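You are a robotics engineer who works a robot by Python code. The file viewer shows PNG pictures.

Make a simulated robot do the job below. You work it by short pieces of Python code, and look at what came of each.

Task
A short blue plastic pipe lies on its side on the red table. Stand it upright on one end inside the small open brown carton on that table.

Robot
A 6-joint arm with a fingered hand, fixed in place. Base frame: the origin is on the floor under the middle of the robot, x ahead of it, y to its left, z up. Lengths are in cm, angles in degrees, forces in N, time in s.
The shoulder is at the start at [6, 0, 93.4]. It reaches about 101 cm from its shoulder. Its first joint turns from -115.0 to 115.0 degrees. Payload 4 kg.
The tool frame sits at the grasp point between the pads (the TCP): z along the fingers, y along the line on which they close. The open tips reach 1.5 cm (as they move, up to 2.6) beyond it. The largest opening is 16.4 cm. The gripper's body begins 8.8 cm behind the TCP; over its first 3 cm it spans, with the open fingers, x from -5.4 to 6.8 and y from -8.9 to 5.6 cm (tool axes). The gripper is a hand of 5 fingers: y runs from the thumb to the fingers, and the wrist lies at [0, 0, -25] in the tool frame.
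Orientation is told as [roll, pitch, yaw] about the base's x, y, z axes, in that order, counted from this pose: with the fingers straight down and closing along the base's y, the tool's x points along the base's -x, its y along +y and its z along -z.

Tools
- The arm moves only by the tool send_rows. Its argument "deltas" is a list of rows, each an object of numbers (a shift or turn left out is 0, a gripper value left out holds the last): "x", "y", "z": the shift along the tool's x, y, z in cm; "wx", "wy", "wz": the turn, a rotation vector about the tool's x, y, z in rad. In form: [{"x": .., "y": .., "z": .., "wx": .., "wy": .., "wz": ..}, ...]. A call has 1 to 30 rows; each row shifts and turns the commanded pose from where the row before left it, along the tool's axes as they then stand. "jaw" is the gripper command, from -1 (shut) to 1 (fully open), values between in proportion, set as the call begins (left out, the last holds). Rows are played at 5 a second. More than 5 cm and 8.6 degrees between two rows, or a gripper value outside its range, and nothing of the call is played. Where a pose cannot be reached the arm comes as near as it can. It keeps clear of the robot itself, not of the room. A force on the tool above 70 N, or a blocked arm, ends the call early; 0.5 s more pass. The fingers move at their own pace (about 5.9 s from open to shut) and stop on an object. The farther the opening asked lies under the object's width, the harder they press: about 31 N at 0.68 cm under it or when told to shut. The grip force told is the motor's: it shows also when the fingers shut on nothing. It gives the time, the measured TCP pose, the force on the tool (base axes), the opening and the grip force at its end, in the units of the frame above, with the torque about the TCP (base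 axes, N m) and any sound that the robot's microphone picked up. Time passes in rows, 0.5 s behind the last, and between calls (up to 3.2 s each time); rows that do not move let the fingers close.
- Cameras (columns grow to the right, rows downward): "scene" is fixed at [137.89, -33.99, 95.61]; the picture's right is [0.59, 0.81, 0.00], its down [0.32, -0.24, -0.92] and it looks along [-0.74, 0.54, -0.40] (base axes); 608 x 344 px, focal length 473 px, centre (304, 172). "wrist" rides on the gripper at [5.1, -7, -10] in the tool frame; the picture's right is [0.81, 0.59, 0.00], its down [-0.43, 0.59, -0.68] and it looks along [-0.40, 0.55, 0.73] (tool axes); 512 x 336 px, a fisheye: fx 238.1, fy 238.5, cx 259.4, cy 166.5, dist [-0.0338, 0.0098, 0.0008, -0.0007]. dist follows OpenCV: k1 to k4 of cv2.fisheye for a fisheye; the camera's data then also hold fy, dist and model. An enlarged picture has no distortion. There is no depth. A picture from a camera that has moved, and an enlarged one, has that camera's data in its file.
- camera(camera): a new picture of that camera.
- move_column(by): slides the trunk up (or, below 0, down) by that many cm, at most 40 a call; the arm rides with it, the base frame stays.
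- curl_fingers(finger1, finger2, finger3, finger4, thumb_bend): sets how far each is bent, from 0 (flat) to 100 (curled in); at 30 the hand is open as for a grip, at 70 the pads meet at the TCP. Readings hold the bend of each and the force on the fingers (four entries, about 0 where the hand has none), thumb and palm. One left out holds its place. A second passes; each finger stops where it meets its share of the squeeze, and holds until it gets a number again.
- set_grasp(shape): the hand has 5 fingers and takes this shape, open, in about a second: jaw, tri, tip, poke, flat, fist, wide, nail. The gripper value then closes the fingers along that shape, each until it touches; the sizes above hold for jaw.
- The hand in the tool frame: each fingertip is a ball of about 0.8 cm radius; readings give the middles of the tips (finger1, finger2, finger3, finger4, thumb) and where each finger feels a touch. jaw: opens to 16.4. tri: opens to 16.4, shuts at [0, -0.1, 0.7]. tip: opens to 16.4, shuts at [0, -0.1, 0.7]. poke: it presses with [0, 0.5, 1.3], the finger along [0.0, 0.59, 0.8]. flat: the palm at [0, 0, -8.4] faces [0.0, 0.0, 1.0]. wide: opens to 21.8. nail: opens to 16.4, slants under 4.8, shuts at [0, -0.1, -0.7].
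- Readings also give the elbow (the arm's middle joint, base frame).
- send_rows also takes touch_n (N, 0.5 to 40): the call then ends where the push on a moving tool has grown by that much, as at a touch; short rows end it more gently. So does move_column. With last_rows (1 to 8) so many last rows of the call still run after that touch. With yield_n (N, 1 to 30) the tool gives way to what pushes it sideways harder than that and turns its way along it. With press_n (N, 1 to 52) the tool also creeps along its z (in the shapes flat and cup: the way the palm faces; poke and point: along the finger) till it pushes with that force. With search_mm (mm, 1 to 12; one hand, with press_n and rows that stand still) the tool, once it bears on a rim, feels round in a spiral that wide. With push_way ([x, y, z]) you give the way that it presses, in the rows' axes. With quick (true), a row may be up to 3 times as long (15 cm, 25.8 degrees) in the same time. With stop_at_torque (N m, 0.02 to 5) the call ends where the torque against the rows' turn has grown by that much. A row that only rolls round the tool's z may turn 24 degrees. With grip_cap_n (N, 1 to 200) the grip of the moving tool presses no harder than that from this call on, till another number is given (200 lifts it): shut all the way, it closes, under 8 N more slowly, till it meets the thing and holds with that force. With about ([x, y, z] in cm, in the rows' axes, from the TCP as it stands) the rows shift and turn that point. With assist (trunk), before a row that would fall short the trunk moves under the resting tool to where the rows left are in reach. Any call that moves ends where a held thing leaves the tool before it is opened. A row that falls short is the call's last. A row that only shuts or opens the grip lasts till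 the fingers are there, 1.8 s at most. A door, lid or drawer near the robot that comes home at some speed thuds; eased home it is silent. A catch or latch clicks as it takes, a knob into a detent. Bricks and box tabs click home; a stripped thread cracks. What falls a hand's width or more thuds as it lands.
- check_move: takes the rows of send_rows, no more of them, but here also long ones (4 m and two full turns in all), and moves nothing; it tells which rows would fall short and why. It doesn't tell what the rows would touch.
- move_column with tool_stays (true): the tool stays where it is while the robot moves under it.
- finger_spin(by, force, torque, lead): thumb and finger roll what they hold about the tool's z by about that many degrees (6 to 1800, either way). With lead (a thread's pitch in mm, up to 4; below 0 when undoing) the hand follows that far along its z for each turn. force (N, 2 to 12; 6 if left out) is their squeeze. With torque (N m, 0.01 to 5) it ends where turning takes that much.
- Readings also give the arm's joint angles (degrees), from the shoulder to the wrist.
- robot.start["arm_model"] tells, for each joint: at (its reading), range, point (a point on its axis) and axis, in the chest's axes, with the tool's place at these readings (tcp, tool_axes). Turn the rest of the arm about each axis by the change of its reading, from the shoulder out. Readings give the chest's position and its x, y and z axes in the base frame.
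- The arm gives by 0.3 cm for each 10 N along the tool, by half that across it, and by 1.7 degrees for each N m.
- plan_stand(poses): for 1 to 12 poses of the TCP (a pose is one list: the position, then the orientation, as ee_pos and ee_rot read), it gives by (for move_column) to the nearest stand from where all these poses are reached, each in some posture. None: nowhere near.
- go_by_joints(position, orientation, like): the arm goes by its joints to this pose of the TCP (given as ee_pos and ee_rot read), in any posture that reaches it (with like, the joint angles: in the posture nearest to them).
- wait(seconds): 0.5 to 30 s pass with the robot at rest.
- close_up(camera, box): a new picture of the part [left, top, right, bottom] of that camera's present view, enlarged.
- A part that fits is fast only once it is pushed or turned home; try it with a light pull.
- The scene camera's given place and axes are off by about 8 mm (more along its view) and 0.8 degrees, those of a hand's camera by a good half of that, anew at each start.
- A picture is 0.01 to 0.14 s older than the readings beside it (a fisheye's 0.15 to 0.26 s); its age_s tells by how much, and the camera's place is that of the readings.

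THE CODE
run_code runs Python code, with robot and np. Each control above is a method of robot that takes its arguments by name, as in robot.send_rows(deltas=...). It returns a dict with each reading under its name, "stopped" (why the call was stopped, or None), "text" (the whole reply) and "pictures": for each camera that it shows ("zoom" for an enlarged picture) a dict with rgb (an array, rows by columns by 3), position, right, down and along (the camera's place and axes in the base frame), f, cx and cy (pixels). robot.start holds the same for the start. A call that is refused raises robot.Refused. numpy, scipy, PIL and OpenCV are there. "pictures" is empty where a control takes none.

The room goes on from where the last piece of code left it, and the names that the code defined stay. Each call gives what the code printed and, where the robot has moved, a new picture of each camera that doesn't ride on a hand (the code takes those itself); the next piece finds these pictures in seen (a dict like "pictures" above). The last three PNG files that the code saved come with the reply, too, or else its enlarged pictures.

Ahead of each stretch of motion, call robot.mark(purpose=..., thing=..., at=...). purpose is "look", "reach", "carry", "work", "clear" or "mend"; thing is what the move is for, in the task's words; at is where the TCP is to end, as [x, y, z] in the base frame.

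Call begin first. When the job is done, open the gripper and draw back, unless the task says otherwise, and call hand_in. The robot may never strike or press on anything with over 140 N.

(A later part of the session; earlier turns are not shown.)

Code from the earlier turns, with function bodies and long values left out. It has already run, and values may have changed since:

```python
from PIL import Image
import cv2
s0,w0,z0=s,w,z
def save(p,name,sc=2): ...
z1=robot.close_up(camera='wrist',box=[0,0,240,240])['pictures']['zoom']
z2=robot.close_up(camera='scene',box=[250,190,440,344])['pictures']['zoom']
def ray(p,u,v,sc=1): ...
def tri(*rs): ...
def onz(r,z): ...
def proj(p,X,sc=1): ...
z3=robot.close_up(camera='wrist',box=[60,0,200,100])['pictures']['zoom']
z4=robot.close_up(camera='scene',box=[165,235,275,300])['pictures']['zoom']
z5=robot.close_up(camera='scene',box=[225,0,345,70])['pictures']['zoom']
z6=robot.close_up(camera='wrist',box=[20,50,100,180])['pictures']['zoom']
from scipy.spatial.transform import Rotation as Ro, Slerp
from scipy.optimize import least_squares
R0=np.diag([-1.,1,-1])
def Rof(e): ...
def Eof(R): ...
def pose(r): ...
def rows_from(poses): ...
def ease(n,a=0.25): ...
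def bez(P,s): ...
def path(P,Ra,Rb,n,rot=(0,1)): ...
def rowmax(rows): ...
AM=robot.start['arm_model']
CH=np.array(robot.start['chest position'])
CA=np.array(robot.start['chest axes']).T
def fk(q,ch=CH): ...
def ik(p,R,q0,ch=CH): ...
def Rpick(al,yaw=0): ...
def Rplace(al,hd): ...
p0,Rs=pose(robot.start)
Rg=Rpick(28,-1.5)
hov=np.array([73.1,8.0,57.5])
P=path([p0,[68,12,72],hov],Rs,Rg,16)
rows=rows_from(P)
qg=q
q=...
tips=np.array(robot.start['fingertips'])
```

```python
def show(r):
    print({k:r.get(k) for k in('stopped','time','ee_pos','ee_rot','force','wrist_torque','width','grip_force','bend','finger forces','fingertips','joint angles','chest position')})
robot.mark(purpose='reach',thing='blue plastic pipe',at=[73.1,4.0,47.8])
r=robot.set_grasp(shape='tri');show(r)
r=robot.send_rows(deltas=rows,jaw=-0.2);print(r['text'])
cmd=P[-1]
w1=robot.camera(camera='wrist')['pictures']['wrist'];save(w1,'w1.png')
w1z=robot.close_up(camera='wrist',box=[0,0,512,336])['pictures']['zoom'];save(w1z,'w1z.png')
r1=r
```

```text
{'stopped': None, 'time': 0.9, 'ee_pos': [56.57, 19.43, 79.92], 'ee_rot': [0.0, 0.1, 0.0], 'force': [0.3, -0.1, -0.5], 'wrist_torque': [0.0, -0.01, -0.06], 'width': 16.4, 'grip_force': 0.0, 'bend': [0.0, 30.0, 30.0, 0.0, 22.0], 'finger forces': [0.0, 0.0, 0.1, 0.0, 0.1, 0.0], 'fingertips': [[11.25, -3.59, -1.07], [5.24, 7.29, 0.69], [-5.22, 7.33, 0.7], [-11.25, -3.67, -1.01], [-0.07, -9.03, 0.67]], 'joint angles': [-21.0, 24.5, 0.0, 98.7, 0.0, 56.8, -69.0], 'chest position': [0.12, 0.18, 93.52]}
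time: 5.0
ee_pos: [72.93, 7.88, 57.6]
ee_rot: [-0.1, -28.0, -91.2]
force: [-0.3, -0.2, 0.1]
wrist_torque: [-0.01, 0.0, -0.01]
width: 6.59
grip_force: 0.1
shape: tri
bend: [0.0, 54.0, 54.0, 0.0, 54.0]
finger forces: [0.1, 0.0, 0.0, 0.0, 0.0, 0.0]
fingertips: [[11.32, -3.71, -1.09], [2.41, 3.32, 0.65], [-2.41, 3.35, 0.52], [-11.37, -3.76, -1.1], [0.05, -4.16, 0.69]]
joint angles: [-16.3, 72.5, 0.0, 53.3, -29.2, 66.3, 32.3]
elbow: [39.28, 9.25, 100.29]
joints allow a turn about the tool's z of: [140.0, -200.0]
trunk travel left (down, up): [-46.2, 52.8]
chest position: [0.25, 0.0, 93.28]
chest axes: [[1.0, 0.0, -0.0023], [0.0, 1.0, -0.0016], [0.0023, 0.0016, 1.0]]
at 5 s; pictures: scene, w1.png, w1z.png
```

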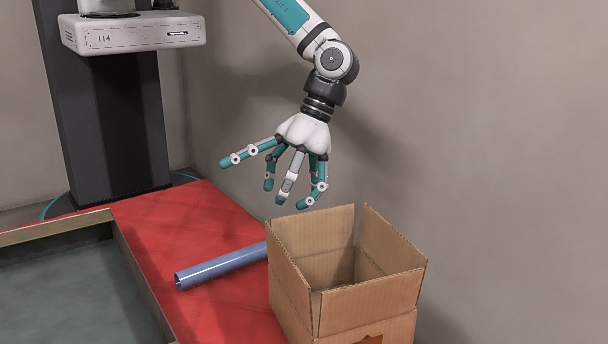

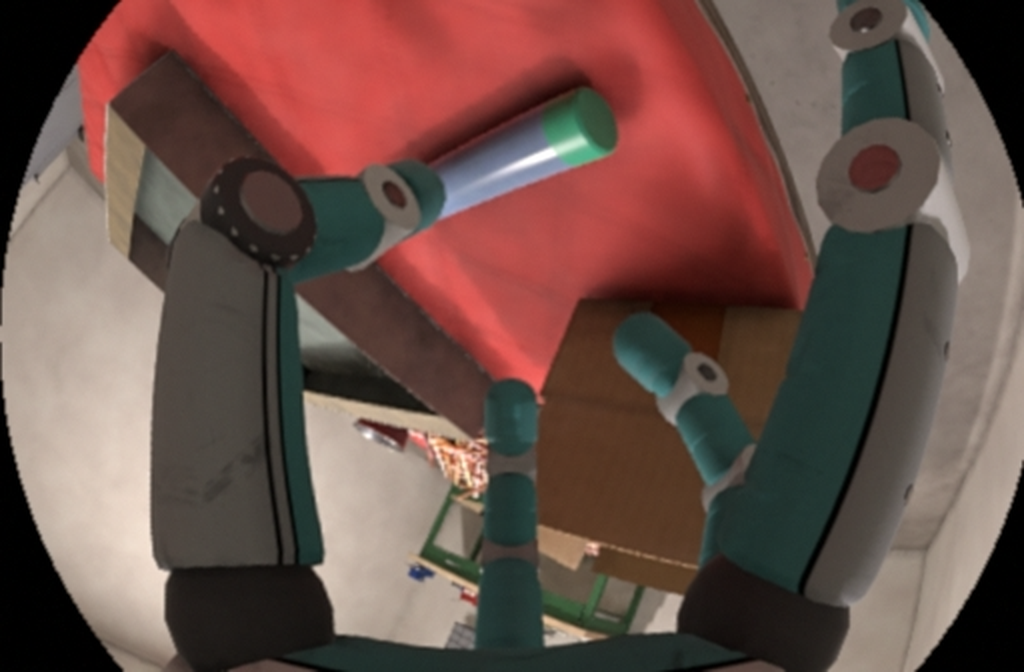

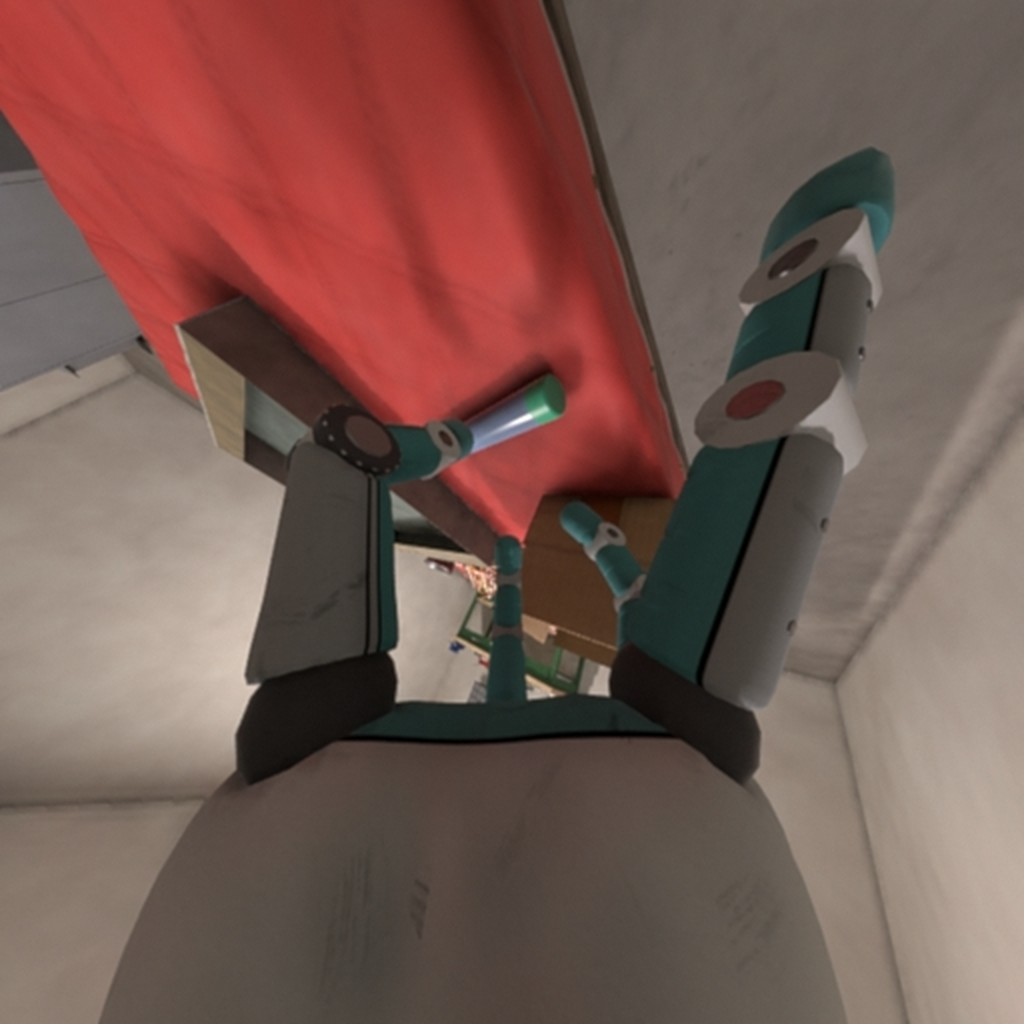

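```python
def zoom(cam,box,name=None,sc=2):
    z=robot.close_up(camera=cam,box=box)['pictures']['zoom']
    print(name,{k:v for k,v in z.items() if k in('f','cx','cy','position')},z['rgb'].shape)
    if name: save(z,name,sc)
    return z
a1=zoom('wrist',[205,25,325,125],'a1.png')
a2=zoom('wrist',[255,100,425,300],'a2.png')
a3=zoom('scene',[205,95,355,220],'a3.png')
```

```text
a1.png {'position': array([66.1 , 17.35, 64.02]), 'f': 855.2, 'cx': 230.5, 'cy': 633.8} (512, 512, 3)
a2.png {'position': array([66.1 , 17.35, 64.02]), 'f': 439.3, 'cx': 39.3, 'cy': 155.8} (512, 512, 3)
a3.png {'position': array([137.89, -33.99,  95.61]), 'f': 1300.5, 'cx': 370.0, 'cy': 211.9} (344, 608, 3)
at 5 s; pictures: a1.png, a2.png, a3.png
```

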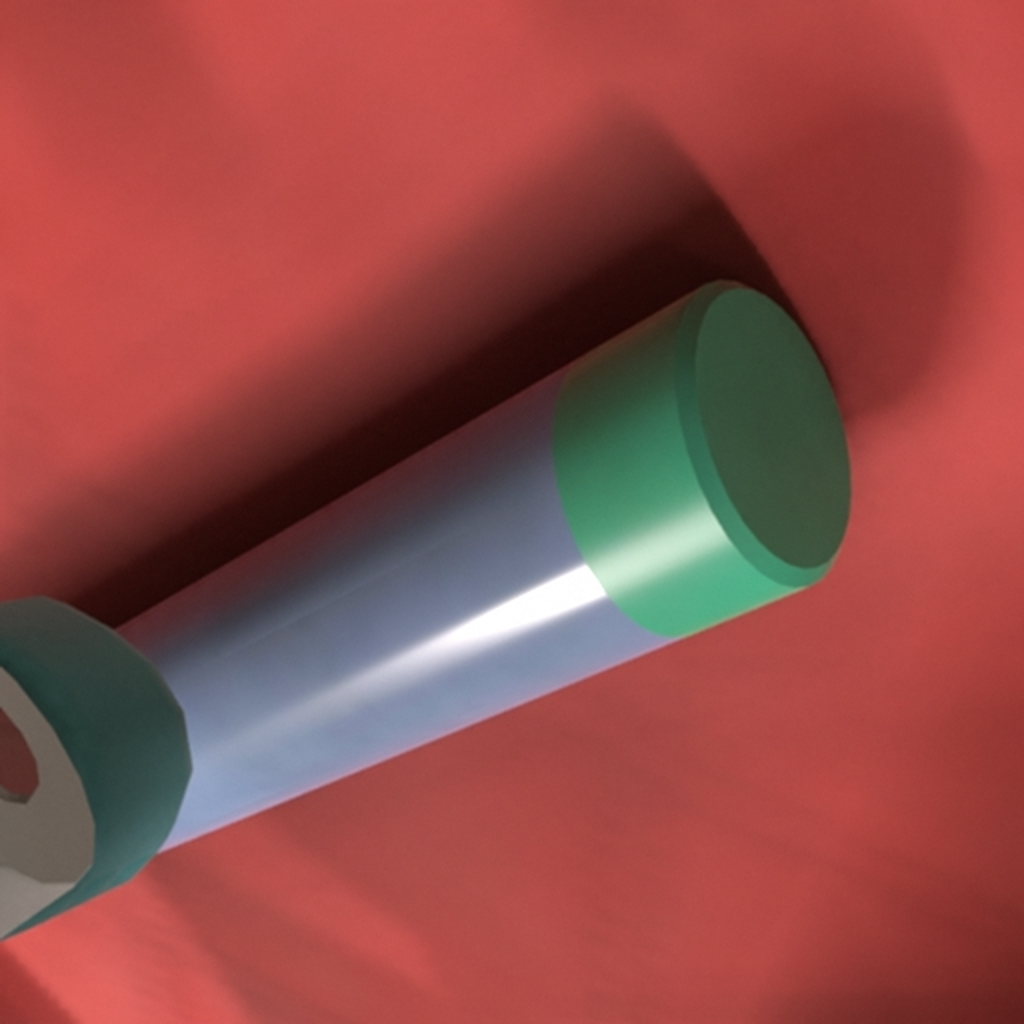

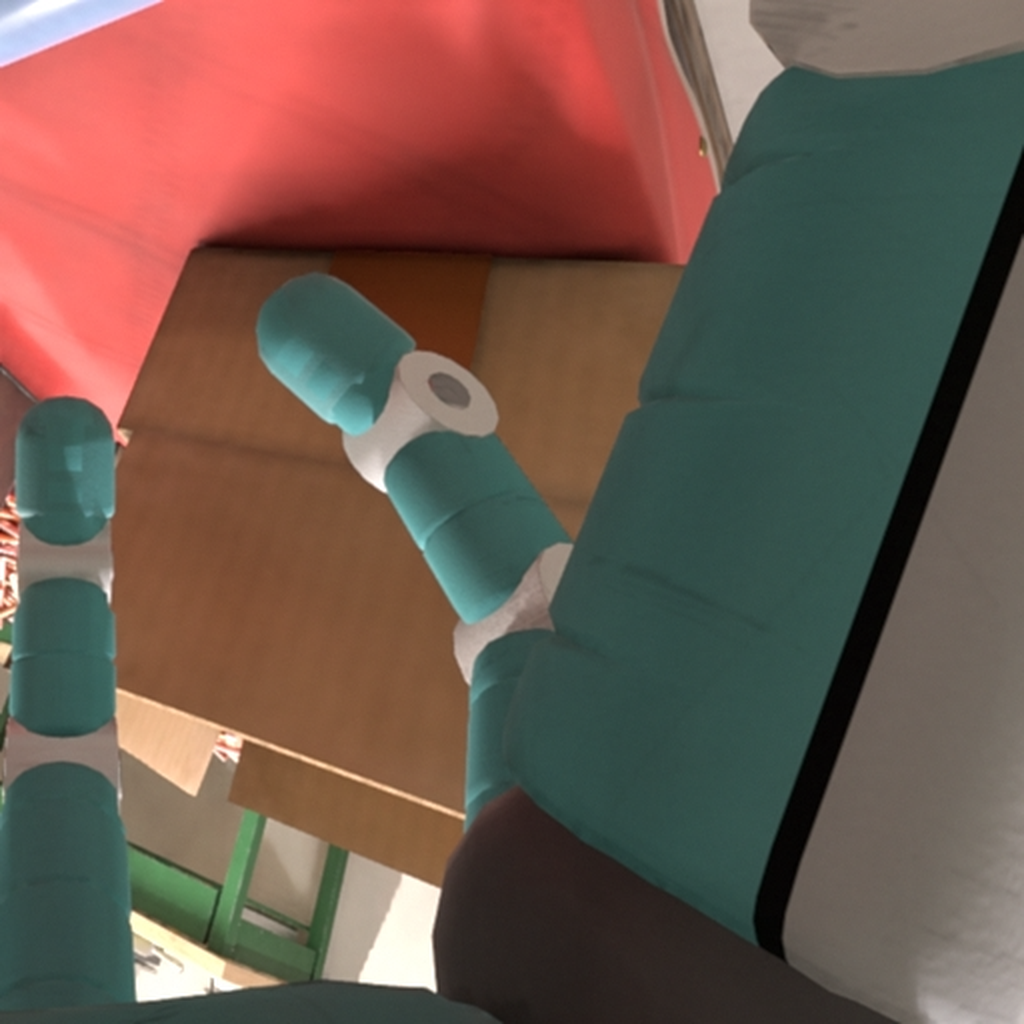

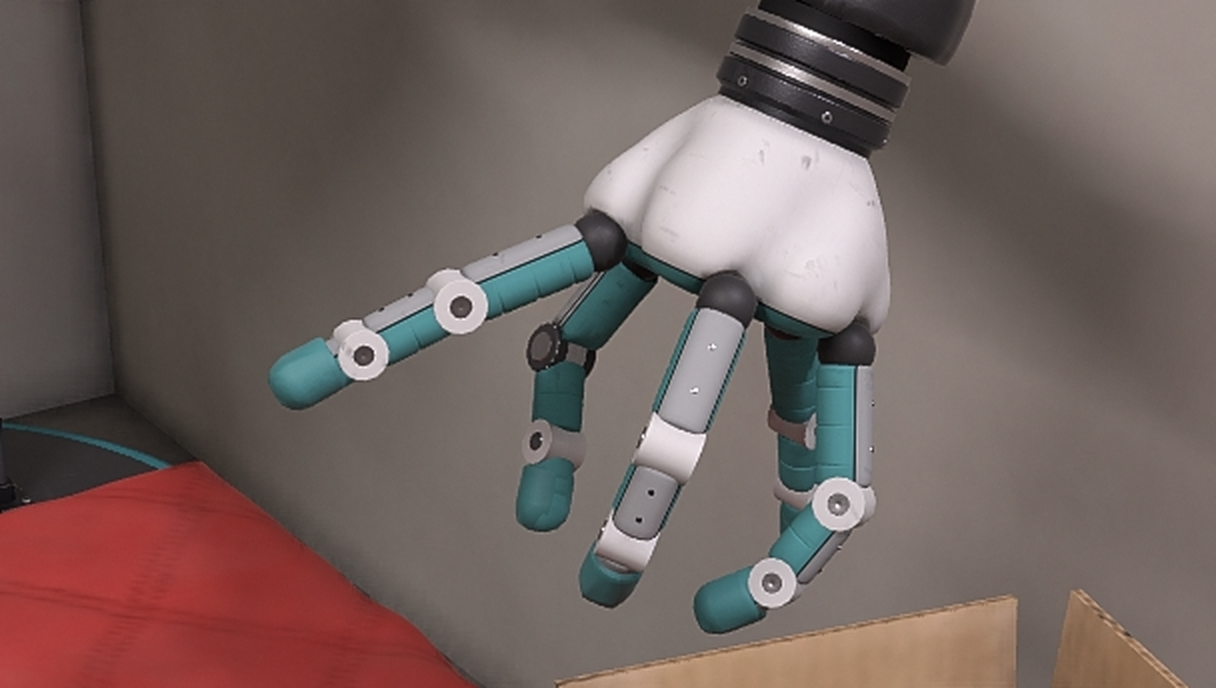

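```python
T0=pose(robot.start);T1=pose(r1)
zz90=dict(z3,f=695.1,cx=811.1,cy=831.9)
def cor(p,T,c):
    # corrected camera; T None = scene
    q=dict(p)
    if T is None: dp=c[0:3];M=Ro.from_rotvec(np.radians(c[3:6])).as_matrix()
    else: dp=T[1]@c[6:9];M=Ro.from_rotvec(T[1]@np.radians(c[9:12])).as_matrix()
    q['position']=p['position']+dp
    for k in('right','down','along'): q[k]=M@p[k]
    return q
def W(T,t): return T[0]+T[1]@np.array(t)
t0=robot.start['fingertips'];t1=r1['fingertips']
known=[(z5,None,(208,555),W(T0,t0[4])),(z5,None,(722,596),W(T0,t0[3])),(z5,None,(1030,521),W(T0,t0[2])),(z5,None,(266,468),W(T0,t0[0])),
(a3,None,(298,381),W(T1,t1[3])),(a3,None,(543,504),W(T1,t1[4])),(a3,None,(606,579),W(T1,t1[2])),(a3,None,(722,605),W(T1,t1[1])),
(a2,T1,(65,445),W(T1,t1[2])),(a2,T1,(316,332),W(T1,t1[1])),(w1,T1,(409,196),W(T1,t1[4])),(w0,T0,(511,475),W(T0,t0[2])),(w0,T0,(274,57),W(T0,t0[4])),(w0,T0,(751,57),W(T0,t0[0]))]
pts=dict(bot=[(a2,T1,(193,249)),(z2,None,(271,512))],
fold=[(z3,T0,(542,828)),(z2,None,(266,333)),(a2,T1,(118,428))],
a=[(z3,T0,(385,856)),(z2,None,(254,139))],
b=[(z6,T0,(177,823)),(z2,None,(448,436)),(a2,T1,(194,795))],
c=[(z3,T0,(437,872)),(z2,None,(278,130))],
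h=[(z6,T0,(200,845)),(z2,None,(506,458)),(a2,T1,(229,800))],
g=[(z6,T0,(436,986)),(z2,None,(958,350))],
tc=[(z1,T0,(647,133)),(a3,None,(203,461))],
tray=[(s0,None,(219,416)),(w1z,T1,(177,326))])
sil=[(a1,T1,u) for u in[(120,626),(560,372),(700,290),(162,851),(675,638),(805,586)]]+[(z3,T0,u) for u in[(492,386),(752,673),(443,428),(706,698)]]+[(zz90,T0,u) for u in[(208,0),(572,403),(0,18),(443,467)]]+[(z4,None,u) for u in[(140,398),(1094,54),(200,590),(1112,238)]]
names=list(pts)
def miss(p,T,uv,X,c):
    o,d=ray(cor(p,T,c),*uv,2);v=X-o;return v-d*(v@d),v@d
def res(x):
    c=x[:12];A=np.array([x[12],x[13],x[16]]);B=np.array([x[14],x[15],x[16]]);rad=x[17];out=[c[0:3]/0.8,c[3:6]/0.6,c[6:9]/0.35,c[9:12]/0.35]
    for p,T,uv,X in known: out.append(miss(p,T,uv,X,c)[0]/0.12)
    for i,n in enumerate(names):
        for p,T,uv in pts[n]:
            m,dd=miss(p,T,uv,x[18+3*i:21+3*i],c);out.append(m/(0.06+dd*1.0/p['f']))
    u=(B-A)/np.linalg.norm(B-A)
    for p,T,uv in sil:
        o,d=ray(cor(p,T,c),*uv,2);n=np.cross(d,u);n/=np.linalg.norm(n);out.append([(abs((A-o)@n)-rad)/0.06])
    out.append(miss(z4,None,(161,496),A,c)[0]/0.08);out.append(miss(z3,T0,(467,407),A,c)[0]/0.2);out.append(miss(a1,T1,(773,424),B,c)[0]/0.08)
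    out.append([(x[20]-(x[16]-rad))/0.15])
    return np.concatenate(out)
x0=np.r_[np.zeros(12),72.8,-13.7,73,6.4,47,1.6,np.concatenate([tri(*[ray(p,*uv,2) for p,T,uv in pts[n]])[0] for n in names])]
S=least_squares(res,x0,loss='soft_l1');x=S.x;C=x[:12]
sd=np.sqrt(np.diag(np.linalg.inv(S.jac.T@S.jac)))
print('cost',S.cost,len(S.fun),np.abs(S.fun).max());print(C.round(2));print('pipe',x[12:18].round(2),sd[12:18].round(2))
for i,n in enumerate(names): print(n,x[18+3*i:21+3*i].round(2))
zt=x[16]-x[17];print('table',zt)
cw=cor(w1z,T1,C)
for uv in[(545,10),(595,180),(625,280),(652,370),(683,465)]: print('cloth edge',onz(ray(cw,*uv,2),zt),onz(ray(cw,*uv,2),zt-3))
for uv in[(510,50),(560,180),(610,330)]: print('top edge',onz(ray(cw,*uv,2),zt))
c3=cor(z3,T0,C)
for uv in[(835,960),(910,885),(1020,775)]: print('edge0',onz(ray(c3,*uv,2),zt))
c2=cor(z2,None,C)
ztop=np.mean([x[18+3*names.index(n)+2] for n in 'abchg']);zf=x[18+3*names.index('fold')+2]
flap={nm:onz(ray(c2,*uv,2),ztop) for nm,uv in dict(a=(254,139),b=(448,436),c=(278,130),d=(648,62),e=(698,55),f=(980,303),g=(958,350),h=(506,458)).items()}
fold={nm:onz(ray(c2,*uv,2),zf) for nm,uv in dict(a=(266,333),b=(466,670),c=(930,535),d=(655,246)).items()}
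print(flap);print(fold)
for zz in (45.5,46,46.5): print(onz(ray(c2,646,410,2),zz))
```

```text
cost 15.948188397538921 145 2.181619465631742
[-0.44 -0.81  0.12  0.38 -0.55  0.02 -0.05  0.31  0.48 -0.18  0.15 -0.4 ]
pipe [ 72.84 -13.07  72.89   7.27  46.71   1.57] [0.1  0.15 0.07 0.12 0.11 0.02]
bot [84.93 -2.59 45.12]
fold [84.87 -2.56 52.82]
a [85.02 -3.   60.78]
b [101.3   -7.12  60.78]
c [84.37 -1.64 60.38]
h [102.56  -6.18  60.43]
g [106.08   7.52  60.25]
tc [32.94 11.02 44.4 ]
tray [ 50.39 -17.09  52.09]
table 45.14252223243619
cloth edge [61.1  13.3  45.14] [60.24 12.69 42.14]
cloth edge [65.51 13.24 45.14] [65.37 12.62 42.14]
cloth edge [69.55 13.22 45.14] [70.06 12.59 42.14]
cloth edge [74.88 13.18 45.14] [76.26 12.55 42.14]
cloth edge [83.93 13.29 45.14] [86.78 12.68 42.14]
top edge [60.72 11.88 45.14]
top edge [64.51 11.96 45.14]
top edge [71.34 11.71 45.14]
edge0 [83.87 11.47 45.14]
edge0 [74.17 11.51 45.14]
edge0 [62.59 11.55 45.14]
{'a': array([84.64, -2.76, 60.53]), 'b': array([101.06,  -6.94,  60.53]), 'c': array([84.59, -1.78, 60.53]), 'd': array([88.05, 11.75, 60.53]), 'e': array([88.68, 13.6 , 60.53]), 'f': array([105.12,   9.57,  60.53]), 'g': array([106.32,   7.21,  60.53]), 'h': array([102.67,  -6.25,  60.53])}
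{'a': array([84.83, -2.59, 52.82]), 'b': array([101.72,  -6.66,  52.82]), 'c': array([105.44,   8.26,  52.82]), 'd': array([88.49, 12.25, 52.82])}
[88.67 12.16 45.5 ]
[89.16 11.7  46.  ]
[89.64 11.23 46.5 ]
at 5 s; pictures: none, as the robot has not moved
```

```python
PA=np.array([x[12],x[13],x[16]]);PB=np.array([x[14],x[15],x[16]]);PR=x[17];PL=np.linalg.norm(PB-PA)
Rg=Rpick(28,-0.15);G=np.array([73.07,4.6,47.42])
robot.mark(purpose='reach',thing='blue plastic pipe',at=G.tolist())
p,R=pose(r1)
P=path([p,[73.05,5.2,52.5],G+[0,0,1.7]],R,Rg,7)
r=robot.send_rows(deltas=rows_from(P),jaw=5.3/8.2-1);show(r);r2=r;T2=pose(r)
b1=zoom('wrist',[150,30,400,270])
def circ(Cn,u,rad,n=24):
    u=u/np.linalg.norm(u);a=np.cross(u,[1,0.1,0.2]);a/=np.linalg.norm(a);b=np.cross(u,a)
    return [Cn+rad*(np.cos(t)*a+np.sin(t)*b) for t in np.linspace(0,2*np.pi,n,endpoint=False)]
def overlay(p,T,X,name,sc=2):
    im=np.array(Image.fromarray(p['rgb']).resize((p['rgb'].shape[1]*sc,p['rgb'].shape[0]*sc),Image.LANCZOS));q=cor(p,T,C)
    for Y in X:
        u=proj(q,Y,sc)
        if np.abs(u).max()<5000: cv2.circle(im,(int(round(u[0])),int(round(u[1]))),2,(255,255,0),-1)
    Image.fromarray(im).save(name)
overlay(b1,T2,sum([circ(PB+(PA-PB)*s,PB-PA,PR) for s in(0,0.3,1)],[])+[W(T2,t) for t in r['fingertips']],'b1.png')
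print([W(T2,t).round(2) for t in r['fingertips']])
```

```text
{'stopped': None, 'time': 6.8, 'ee_pos': [73.22, 4.8, 49.12], 'ee_rot': [0.1, -27.9, -90.6], 'force': [-0.4, -0.5, 0.5], 'wrist_torque': [0.03, -0.01, 0.02], 'width': 5.35, 'grip_force': 0.1, 'bend': [0.0, 57.0, 57.0, 0.0, 57.0], 'finger forces': [0.1, 0.0, 0.1, 0.0, 0.0, 0.1], 'fingertips': [[11.32, -3.71, -1.09], [2.1, 2.83, 0.67], [-2.14, 2.83, 0.73], [-11.23, -3.68, -0.88], [-0.06, -3.44, 0.64]], 'joint angles': [-13.7, 82.5, 0.0, 47.1, -31.1, 61.5, 32.0], 'chest position': [0.25, -0.01, 93.28]}
None {'position': array([66.39, 13.97, 55.56]), 'f': 372.1, 'cx': 214.9, 'cy': 298.2} (512, 512, 3)
[array([69.62, 15.35, 44.78]), array([76.07,  6.31, 47.55]), array([76.03,  2.54, 49.48]), array([69.44, -4.68, 55.15]), array([69.78,  4.48, 48.58])]
at 7 s; pictures: scene, b1.png
```

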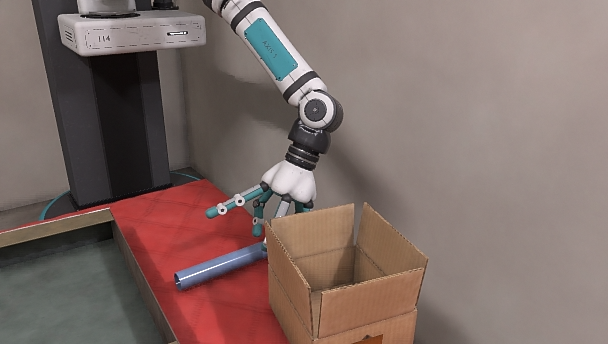

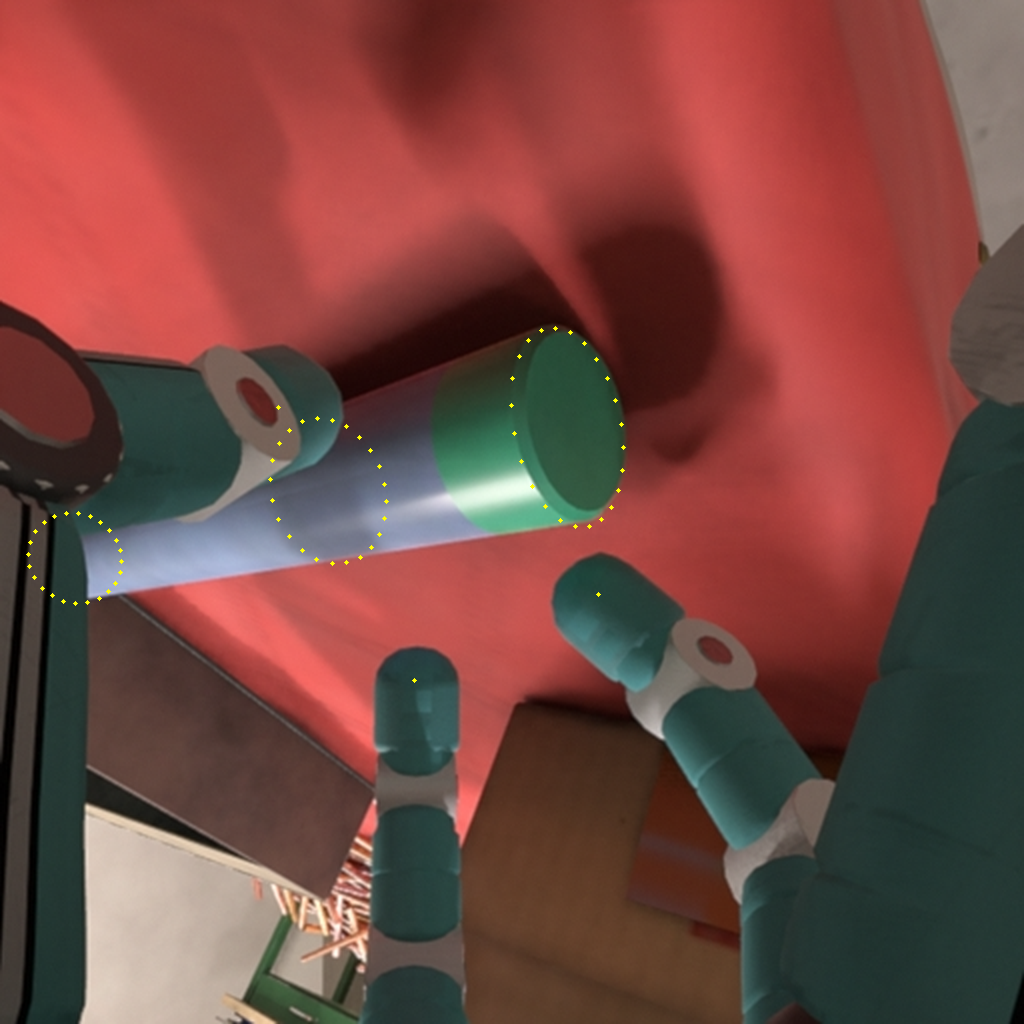

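```python
p,R=pose(r)
P=[(p,R)]+[(p+np.array(d),R) for d in([-0.07,-0.13,-0.45],[-0.14,-0.26,-0.9],[-0.15,-0.3,-1.25],[-0.15,-0.3,-1.45],[-0.15,-0.3,-1.6],[-0.15,-0.3,-1.7])]
r=robot.send_rows(deltas=rows_from(P),touch_n=2.5);print(r['text']);T=pose(r)
print([W(T,t).round(2) for t in r['fingertips']])
```

```text
time: 8.3
ee_pos: [73.03, 4.59, 47.46]
ee_rot: [0.2, -27.9, -90.6]
force: [0.4, 0.7, 1.5]
wrist_torque: [0.01, -0.03, 0.01]
width: 5.34
grip_force: 0.1
shape: tri
bend: [0.0, 57.0, 57.0, 0.0, 57.0]
finger forces: [0.0, 1.1, 0.1, 0.0, 0.0, 0.1]
fingertips: [[11.21, -3.58, -1.03], [2.0, 2.74, 0.63], [-2.14, 2.83, 0.73], [-11.31, -3.65, -1.06], [-0.06, -3.44, 0.64]]
touch: [-, [2.31, 2.5, 1.67], -, -, -]
joint angles: [-13.5, 84.8, 0.0, 45.2, -31.3, 61.0, 32.2]
elbow: [40.26, 8.15, 92.8]
joints allow a turn about the tool's z of: [140.0, -200.0]
trunk travel left (down, up): [-46.2, 52.8]
chest position: [0.24, -0.01, 93.28]
chest axes: [[1.0, 0.0, -0.0023], [0.0, 1.0, -0.0015], [0.0023, 0.0015, 1.0]]
[array([69.56, 15.01, 43.11]), array([75.79,  6.04, 45.98]), array([75.84,  2.33, 47.82]), array([69.28, -4.88, 53.68]), array([69.59,  4.27, 46.91])]
at 8 s; pictures: scene
```

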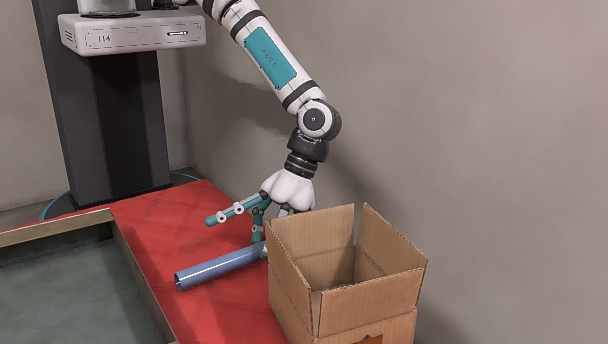

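```python
p,R=pose(r)
P=[(p,R)]+[(p+np.array([0,0,-d]),R) for d in(0.08,0.18,0.2,0.2,0.2)]
r=robot.send_rows(deltas=rows_from(P),jaw=-1,grip_cap_n=14);print(r['text']);T=pose(r);r3=r;T3=T
print([W(T,t).round(2) for t in r['fingertips']])
b2=zoom('wrist',[150,30,400,270])
overlay(b2,T,sum([circ(PB+(PA-PB)*s,PB-PA,PR) for s in(0,0.3,1)],[])+[W(T,t) for t in r['fingertips']],'b2.png')
```

```text
time: 10.7
ee_pos: [73.25, 4.55, 47.23]
ee_rot: [0.3, -27.9, -90.7]
force: [0.3, -0.8, 0.1]
mean force: [0.19, 0.06, 0.21]
wrist_torque: [-0.03, -0.01, 0.01]
width: 3.34
grip_force: 14.3
shape: tri
bend: [19.0, 63.0, 63.0, 19.0, 62.0]
finger forces: [0.1, 6.3, 7.3, 0.0, 13.1, 0.1]
fingertips: [[9.81, -3.19, 0.15], [1.27, 1.89, 0.65], [-1.24, 1.95, 0.58], [-9.75, -3.19, 0.17], [0.03, -2.32, 0.57]]
touch: [-, [1.28, 1.29, 0.55], [-1.2, 1.4, 0.85], -, [0.02, -1.75, 0.63]]
joint angles: [-13.5, 85.2, 0.0, 44.6, -31.3, 61.1, 32.2]
elbow: [40.44, 8.17, 92.48]
joints allow a turn about the tool's z of: [140.0, -200.0]
trunk travel left (down, up): [-46.2, 52.8]
chest position: [0.26, -0.01, 93.28]
chest axes: [[1.0, 0.0, -0.0024], [0.0, 1.0, -0.0015], [0.0024, 0.0015, 1.0]]
[array([70.17, 13.18, 42.49]), array([75.15,  5.35, 46.07]), array([75.19,  3.16, 47.31]), array([69.95, -4.11, 51.63]), array([70.93,  4.33, 46.7 ])]
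None {'position': array([66.37, 13.7 , 53.72]), 'f': 372.1, 'cx': 214.9, 'cy': 298.2} (512, 512, 3)
at 11 s; pictures: scene, b2.png
```

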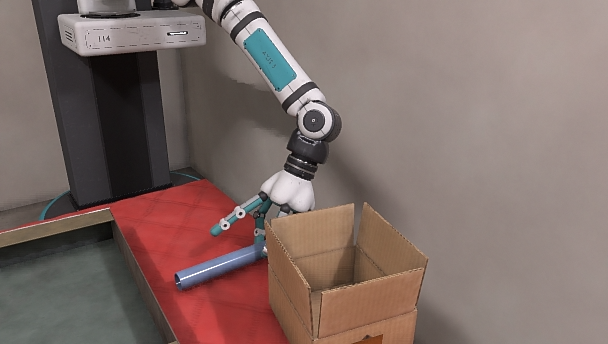

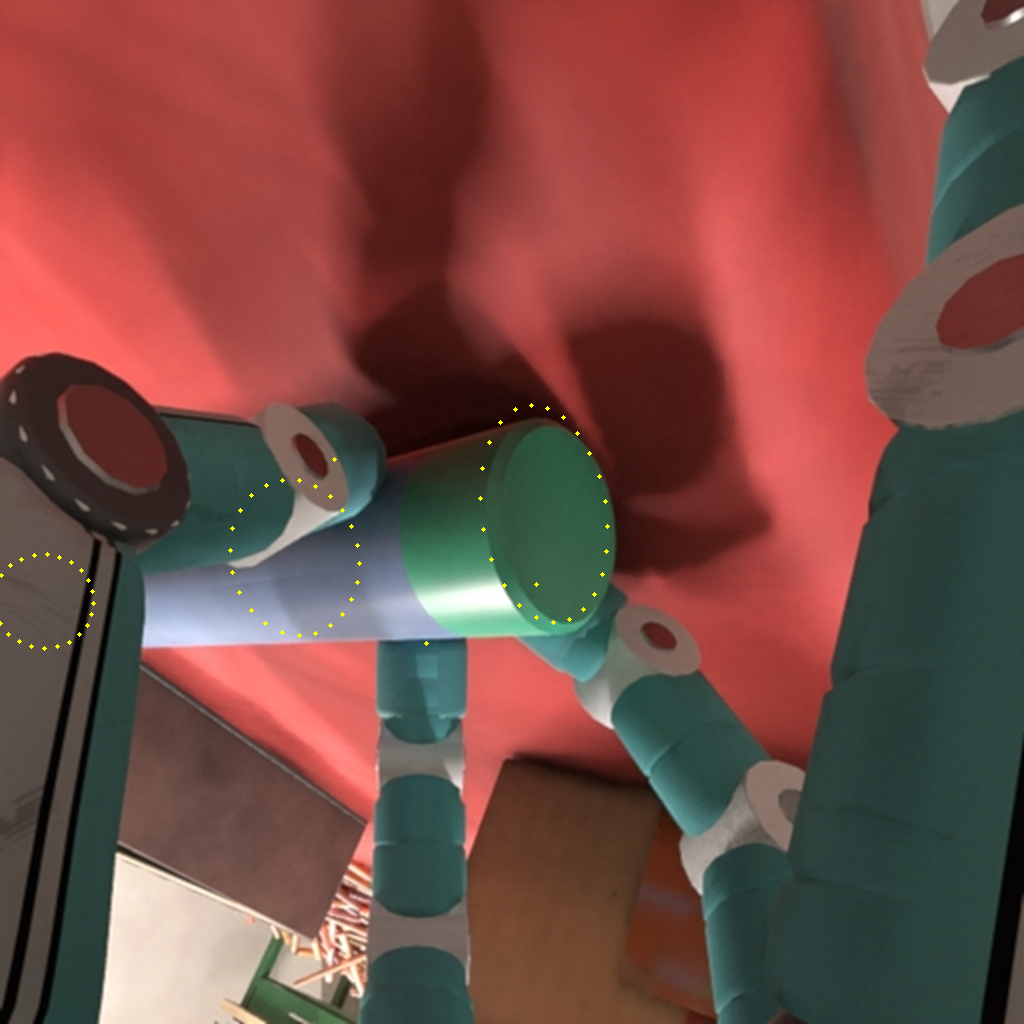

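```python
def finger_pts(t):
    t=np.array(t);r_=np.hypot(t[0],t[1]);e=np.array([t[0],t[1],0])/r_
    def ch(a):
        p=np.array([4.5,-9.6]);o=[p]
        for L,th in((5.2,a[0]),(3.7,a[0]-a[1]),(2.45,a[0]-1.75*a[1])):
            p=p+L*np.array([np.sin(th),np.cos(th)]);o.append(p)
        return o
    a=least_squares(lambda a:ch(a)[-1]-[r_,t[2]],[0.4,0.6],bounds=([-1,0],[2,2])).x
    J=[e*q[0]+[0,0,q[1]] for q in ch(a)]
    return [A+(B-A)*s for A,B in zip(J[:-1],J[1:]) for s in np.linspace(0,1,6)]
def handpts(tips):
    H=sum([finger_pts(t) for t in tips],[])
    H+=[np.array([4.6*np.cos(a),4.6*np.sin(a),z]) for a in np.linspace(0,6.28,16) for z in(-9.5,-11,-12.5)]
    H+=[np.array([5.1+i,-7+j,-10+k]) for i in(-.9,.9) for j in(-.9,.9) for k in(-.9,.9)]
    return np.array(H)
def quad(a,b,c,d,n=36,m=17): return [ (a+(b-a)*s)*(1-t)+(d+(c-d)*s)*t for s in np.linspace(0,1,n) for t in np.linspace(0,1,m)]
up=np.array([0,0,0.2]);CP=[]
for f1,f2,t1_,t2_ in(('a','b','a','b'),('a','d','c','d'),('d','c','e','f'),('b','c','h','g')):
    CP+=quad(fold[f1],fold[f2],flap[t2_]+up,flap[t1_]+up)
    CP+=quad(fold[f1],fold[f2],fold[f2]-[0,0,7.6],fold[f1]-[0,0,7.6])
from scipy.spatial import cKDTree
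KD=cKDTree(np.array(CP))
CC=np.mean(list(fold.values()),0);e1=(fold['b']-fold['a']+fold['c']-fold['d']);e1/=np.linalg.norm(e1);e2=np.cross([0,0,1],e1);print(CC,e1)
H=handpts(r3['fingertips']);Ho=handpts(r1['fingertips'])
At=T3[1].T@(PA-T3[0]);Bt=T3[1].T@(PB+[0.25,0,0]-T3[0]);print(At,Bt)
def place_pose(hd,xy,At,Bt,zb=45.5):
    u=(Bt-At)/np.linalg.norm(Bt-At);f=np.array([0,0,1.])-u*u[2];f/=np.linalg.norm(f)
    h=np.array([np.cos(np.radians(hd)),np.sin(np.radians(hd)),0])
    R=np.c_[h,np.cross([0,0,1],h),[0,0,1]]@np.c_[f,np.cross(u,f),u].T
    return np.array([xy[0],xy[1],zb])-R@At,R
for hd in(-14,0,10,15,20,25,30):
    out=[]
    for a in(1,2,2.5,3,3.5):
        best=None
        for b in(-1,0,1,2,2.5,3):
            p,R=place_pose(hd,CC+a*e1+b*e2,At,Bt)
            d=min(KD.query(H@R.T+p)[0].min(),KD.query(Ho@R.T+p)[0].min())-1.05
            if best is None or d>best[2]+0.05: best=(a,b,round(float(d),1))
        out.append(best)
    p,R=place_pose(hd,CC+3*e1+2*e2,At,Bt)
    print(hd,out,ik(p,R,[0,70,0,50,90,15,0])[0].round(0),ik(p+[0,0,19],R,[0,70,0,50,90,15,0])[0].round(0))
```

```text
[95.12   2.815 52.82 ] [ 0.97278771 -0.23169825  0.        ]
[-15.33347457  -0.24422377   8.70531566] [ 2.64539123 -0.14043077 -0.81359079]
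-14 [(1, -1, -0.8), (2, -1, -0.0), (2.5, -1, 0.5), (3, 0, 1.0), (3.5, 0, 1.4)] [ -8.  83.   0.  42.  77. -19.  24.] [ -8.  61.   0.  53. 104. -20.  -5.]
0 [(1, -1, -0.8), (2, -1, -0.2), (2.5, 0, 0.3), (3, 1, 0.8), (3.5, 1, 1.3)] [ -3.  80.   0.  47.  17. -10.  74.] [ -3.  59.   0.  58. 112.  -3. -21.]
10 [(1, -1, -0.8), (2, 0, 0.1), (2.5, 1, 0.6), (3, 2, 1.0), (3.5, 2, 1.5)] [  0.  80.   0.  46. 132.  12. -48.] [ 0. 59.  0. 57. 78.  9.  7.]
15 [(1, -1, -0.6), (2, 1, 0.3), (2.5, 2, 0.8), (3, 2.5, 1.3), (3.5, 3, 1.8)] [  2.  81.   0.  44. 113.  16. -32.] [ 2. 60.  0. 55. 77. 15.  5.]
20 [(1, 0, -0.3), (2, 2, 0.6), (2.5, 2, 1.1), (3, 3, 1.6), (3.5, 3, 1.9)] [  3.  83.   0.  40.  99.  21. -21.] [ 3. 62.  0. 52. 75. 21.  5.]
25 [(1, 1, 0.0), (2, 2.5, 1.0), (2.5, 3, 1.5), (3, 3, 1.8), (3.5, 3, 1.8)] [  5.  86.   0.  34.  88.  26. -13.] [ 5. 64.  0. 48. 72. 27.  5.]
30 [(1, 2, 0.5), (2, 3, 1.4), (2.5, 3, 1.7), (3, 3, 1.7), (3.5, 3, 1.7)] [ 6. 92.  0. 23. 77. 32. -4.] [ 6. 67.  0. 43. 69. 34.  6.]
at 11 s; pictures: none, as the robot has not moved
```

```python
XY=CC+3.2*e1+2.7*e2;HD=22
pf,Rf=place_pose(HD,XY,At,Bt);print(XY,pf,Eof(Rf))
ph=pf+[0,0,18.2]
p,R=T3
P=path([p,p+[0,1.5,16],[72,5,80],[78,4.5,85],ph+[-7,0,2.5],ph],R,Rf,26,(0.07,0.85))
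rows=rows_from(P);print(rowmax(rows))
q=r3['joint angles']
for pp,RR in P:
    q,e=ik(pp,RR,q)
    pipe=np.array([At+(Bt-At)*s for s in np.linspace(0,1,20)])@RR.T+pp
    print(pp.round(1),pipe[0].round(1),round(KD.query(pipe)[0].min()-PR,1),round(KD.query(H@RR.T+pp)[0].min()-1,1),q.round(0))
print(robot.check_move(deltas=rows)['text'])
```

```text
[98.85850594  4.70009239 52.82      ] [98.43621131  4.36154625 63.12568189] [   0.62472149   62.09961947 -157.29311944]
(np.float64(3.7703830759395824), np.float64(7.0606947952291685))
[73.2  4.6 47.2] [ 72.8 -13.1  46.7] 10.3 7.3 [-14.  86.   0.  43. -31.  62.  32.]
[73.2  4.6 47.5] [ 72.8 -13.   47. ] 10.3 7.3 [-14.  86.   0.  44. -31.  62.  32.]
[73.2  4.7 48.5] [ 72.8 -13.   48. ] 10.3 7.3 [-14.  84.   0.  45. -31.  62.  32.]
[73.2  4.8 50.1] [ 72.8 -12.8  49.5] 10.3 7.3 [-14.  82.   0.  47. -31.  62.  32.]
[73.2  4.9 52.3] [ 72.8 -12.7  51.8] 10.3 7.2 [-14.  79.   0.  50. -31.  62.  32.]
[73.2  5.1 55.1] [ 72.2 -12.5  53.7] 10.5 7.2 [-13.  73.   0.  56. -29.  59.  33.]
[73.2  5.2 58.4] [ 71.5 -12.1  55.6] 10.7 7.9 [-12.  66.   0.  63. -26.  56.  34.]
[73.3  5.2 62.2] [ 70.8 -11.6  57.7] 10.7 8.9 [-10.  59.   0.  69. -21.  52.  34.]
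[73.6  5.3 65.7] [ 70.4 -11.   59.6] 10.9 10.1 [ -9.  54.   0.  74. -16.  48.  34.]
[74.   5.2 68.9] [ 70.3 -10.2  61.2] 11.4 11.7 [ -7.  49.   0.  77. -11.  45.  33.]
[74.7  5.2 71.9] [70.6 -9.3 62.6] 11.9 13.3 [-6. 45.  0. 80. -5. 43. 32.]
[75.5  5.1 74.5] [71.2 -8.2 63.7] 12.0 15.0 [-4. 42.  0. 81.  1. 40. 30.]
[76.6  5.  76.7] [72.3 -7.  64.5] 11.5 16.4 [-2. 40.  0. 82.  8. 37. 28.]
[78.   4.9 78.6] [73.7 -5.7 65.1] 10.5 17.5 [-1. 39.  0. 83. 15. 35. 26.]
[79.6  4.8 80.1] [75.6 -4.3 65.5] 8.8 17.6 [ 0. 38.  0. 83. 23. 32. 22.]
[81.4  4.7 81.2] [77.8 -2.8 65.7] 6.9 16.8 [ 1. 39.  0. 82. 32. 30. 18.]
[83.4  4.6 82.1] [80.4 -1.3 65.7] 5.0 15.8 [ 2. 40.  0. 81. 43. 27. 13.]
[85.5  4.5 82.6] [83.3  0.3 65.7] 3.7 14.8 [ 3. 42.  0. 79. 55. 25.  6.]
[87.8  4.5 82.9] [86.4  1.9 65.5] 3.3 13.7 [ 3. 44.  0. 77. 68. 23. -2.]
[90.2  4.4 82.9] [89.7  3.4 65.3] 4.3 12.8 [  3.  47.   0.  75.  83.  23. -11.]
[92.5  4.4 82.7] [93.   4.7 65.1] 6.3 12.3 [  3.  51.   0.  71.  95.  22. -18.]
[94.5  4.4 82.4] [94.9  4.7 64.8] 6.6 12.2 [  3.  55.   0.  65.  88.  22. -11.]
[96.   4.4 82. ] [96.4  4.7 64.4] 6.2 12.3 [ 3. 58.  0. 59. 83. 22. -5.]
[97.1  4.4 81.7] [97.5  4.7 64.1] 5.8 12.4 [ 3. 61.  0. 55. 79. 23. -1.]
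[97.9  4.4 81.5] [98.3  4.7 63.9] 5.5 12.5 [ 3. 62.  0. 52. 76. 23.  3.]
[98.3  4.4 81.4] [98.7  4.7 63.7] 5.4 12.5 [ 3. 64.  0. 50. 74. 23.  5.]
[98.4  4.4 81.3] [98.9  4.7 63.7] 5.3 12.5 [ 3. 64.  0. 49. 73. 23.  5.]
every row is in reach
fingertips at the last pose, as now bent (base frame): [[101.5, 9.2, 89.9], [100.2, 3.1, 82.2], [99.1, 2.6, 79.9], [93.0, 5.6, 72.5], [98.0, 6.7, 81.0]]
at 11 s; pictures: scene
```

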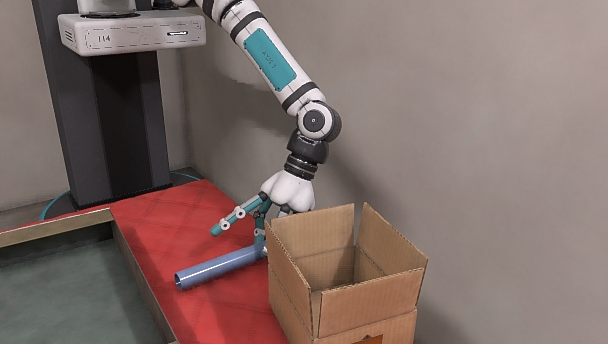

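```python
P=path([p,p+[0,2,16],[72,5,80],[78,4.5,85],ph+[-7,0,2.5],ph],R,Rf,26,(0.07,0.97))
rows=rows_from(P);print(rowmax(rows))
print(min(KD.query(np.array([At+(Bt-At)*s for s in np.linspace(0,1,20)])@RR.T+pp)[0].min()-PR for pp,RR in P))
ck=robot.check_move(deltas=rows)['text'];assert ck.startswith('every row'),ck
robot.mark(purpose='carry',thing='blue plastic pipe',at=pf.round(1).tolist())
r=robot.send_rows(deltas=rows);print(r['text']);r4=r;T4=T=pose(r)
def pipepts(T,At,Bt): return sum([circ(W(T,Bt+(At-Bt)*s),T[1]@(Bt-At),PR) for s in(0,0.5,1)],[])
c1=zoom('wrist',[150,30,400,270]);overlay(c1,T,pipepts(T,At,Bt)+list(flap.values())+list(fold.values()),'c1.png')
c2_=zoom('scene',[300,50,480,230]);overlay(c2_,None,pipepts(T,At,Bt)+[W(T,t) for t in r['fingertips']],'c2.png',3)
c3_=robot.camera(camera='wrist')['pictures']['wrist'];save(c3_,'c3.png')
```

```text
(np.float64(3.7706197702662276), np.float64(6.11926882253196))
4.091378343500753
time: 16.4
ee_pos: [98.38, 4.49, 81.21]
ee_rot: [1.2, 62.2, -156.6]
force: [0.0, 0.7, -0.3]
wrist_torque: [-0.02, 0.02, 0.02]
width: 3.21
grip_force: 14.2
shape: tri
bend: [20.0, 63.0, 64.0, 17.0, 62.0]
finger forces: [0.0, 10.8, 1.6, 0.1, 11.2, 0.1]
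fingertips: [[9.71, -3.17, 0.14], [1.36, 1.98, 0.55], [-1.14, 1.69, 0.66], [-9.93, -3.2, 0.07], [0.04, -2.05, 0.47]]
touch: [-, [1.24, 1.33, 0.47], [-0.7, 1.21, 0.7], -, [0.06, -1.61, 0.7]]
joint angles: [3.2, 63.0, 0.0, 50.8, 74.9, 22.9, 3.3]
elbow: [39.41, -1.94, 105.99]
joints allow a turn about the tool's z of: [170.0, -170.0]
trunk travel left (down, up): [-46.2, 52.8]
chest position: [0.24, 0.18, 93.29]
chest axes: [[1.0, 0.0, -0.0026], [0.0, 1.0, -0.0008], [0.0026, 0.0008, 1.0]]
None {'position': array([89.67,  8.56, 90.39]), 'f': 372.1, 'cx': 214.9, 'cy': 298.2} (512, 512, 3)
None {'position': array([137.89, -33.99,  95.61]), 'f': 903.1, 'cx': 139.6, 'cy': 233.2} (344, 608, 3)
at 16 s; pictures: scene, c1.png, c2.png, c3.png
```

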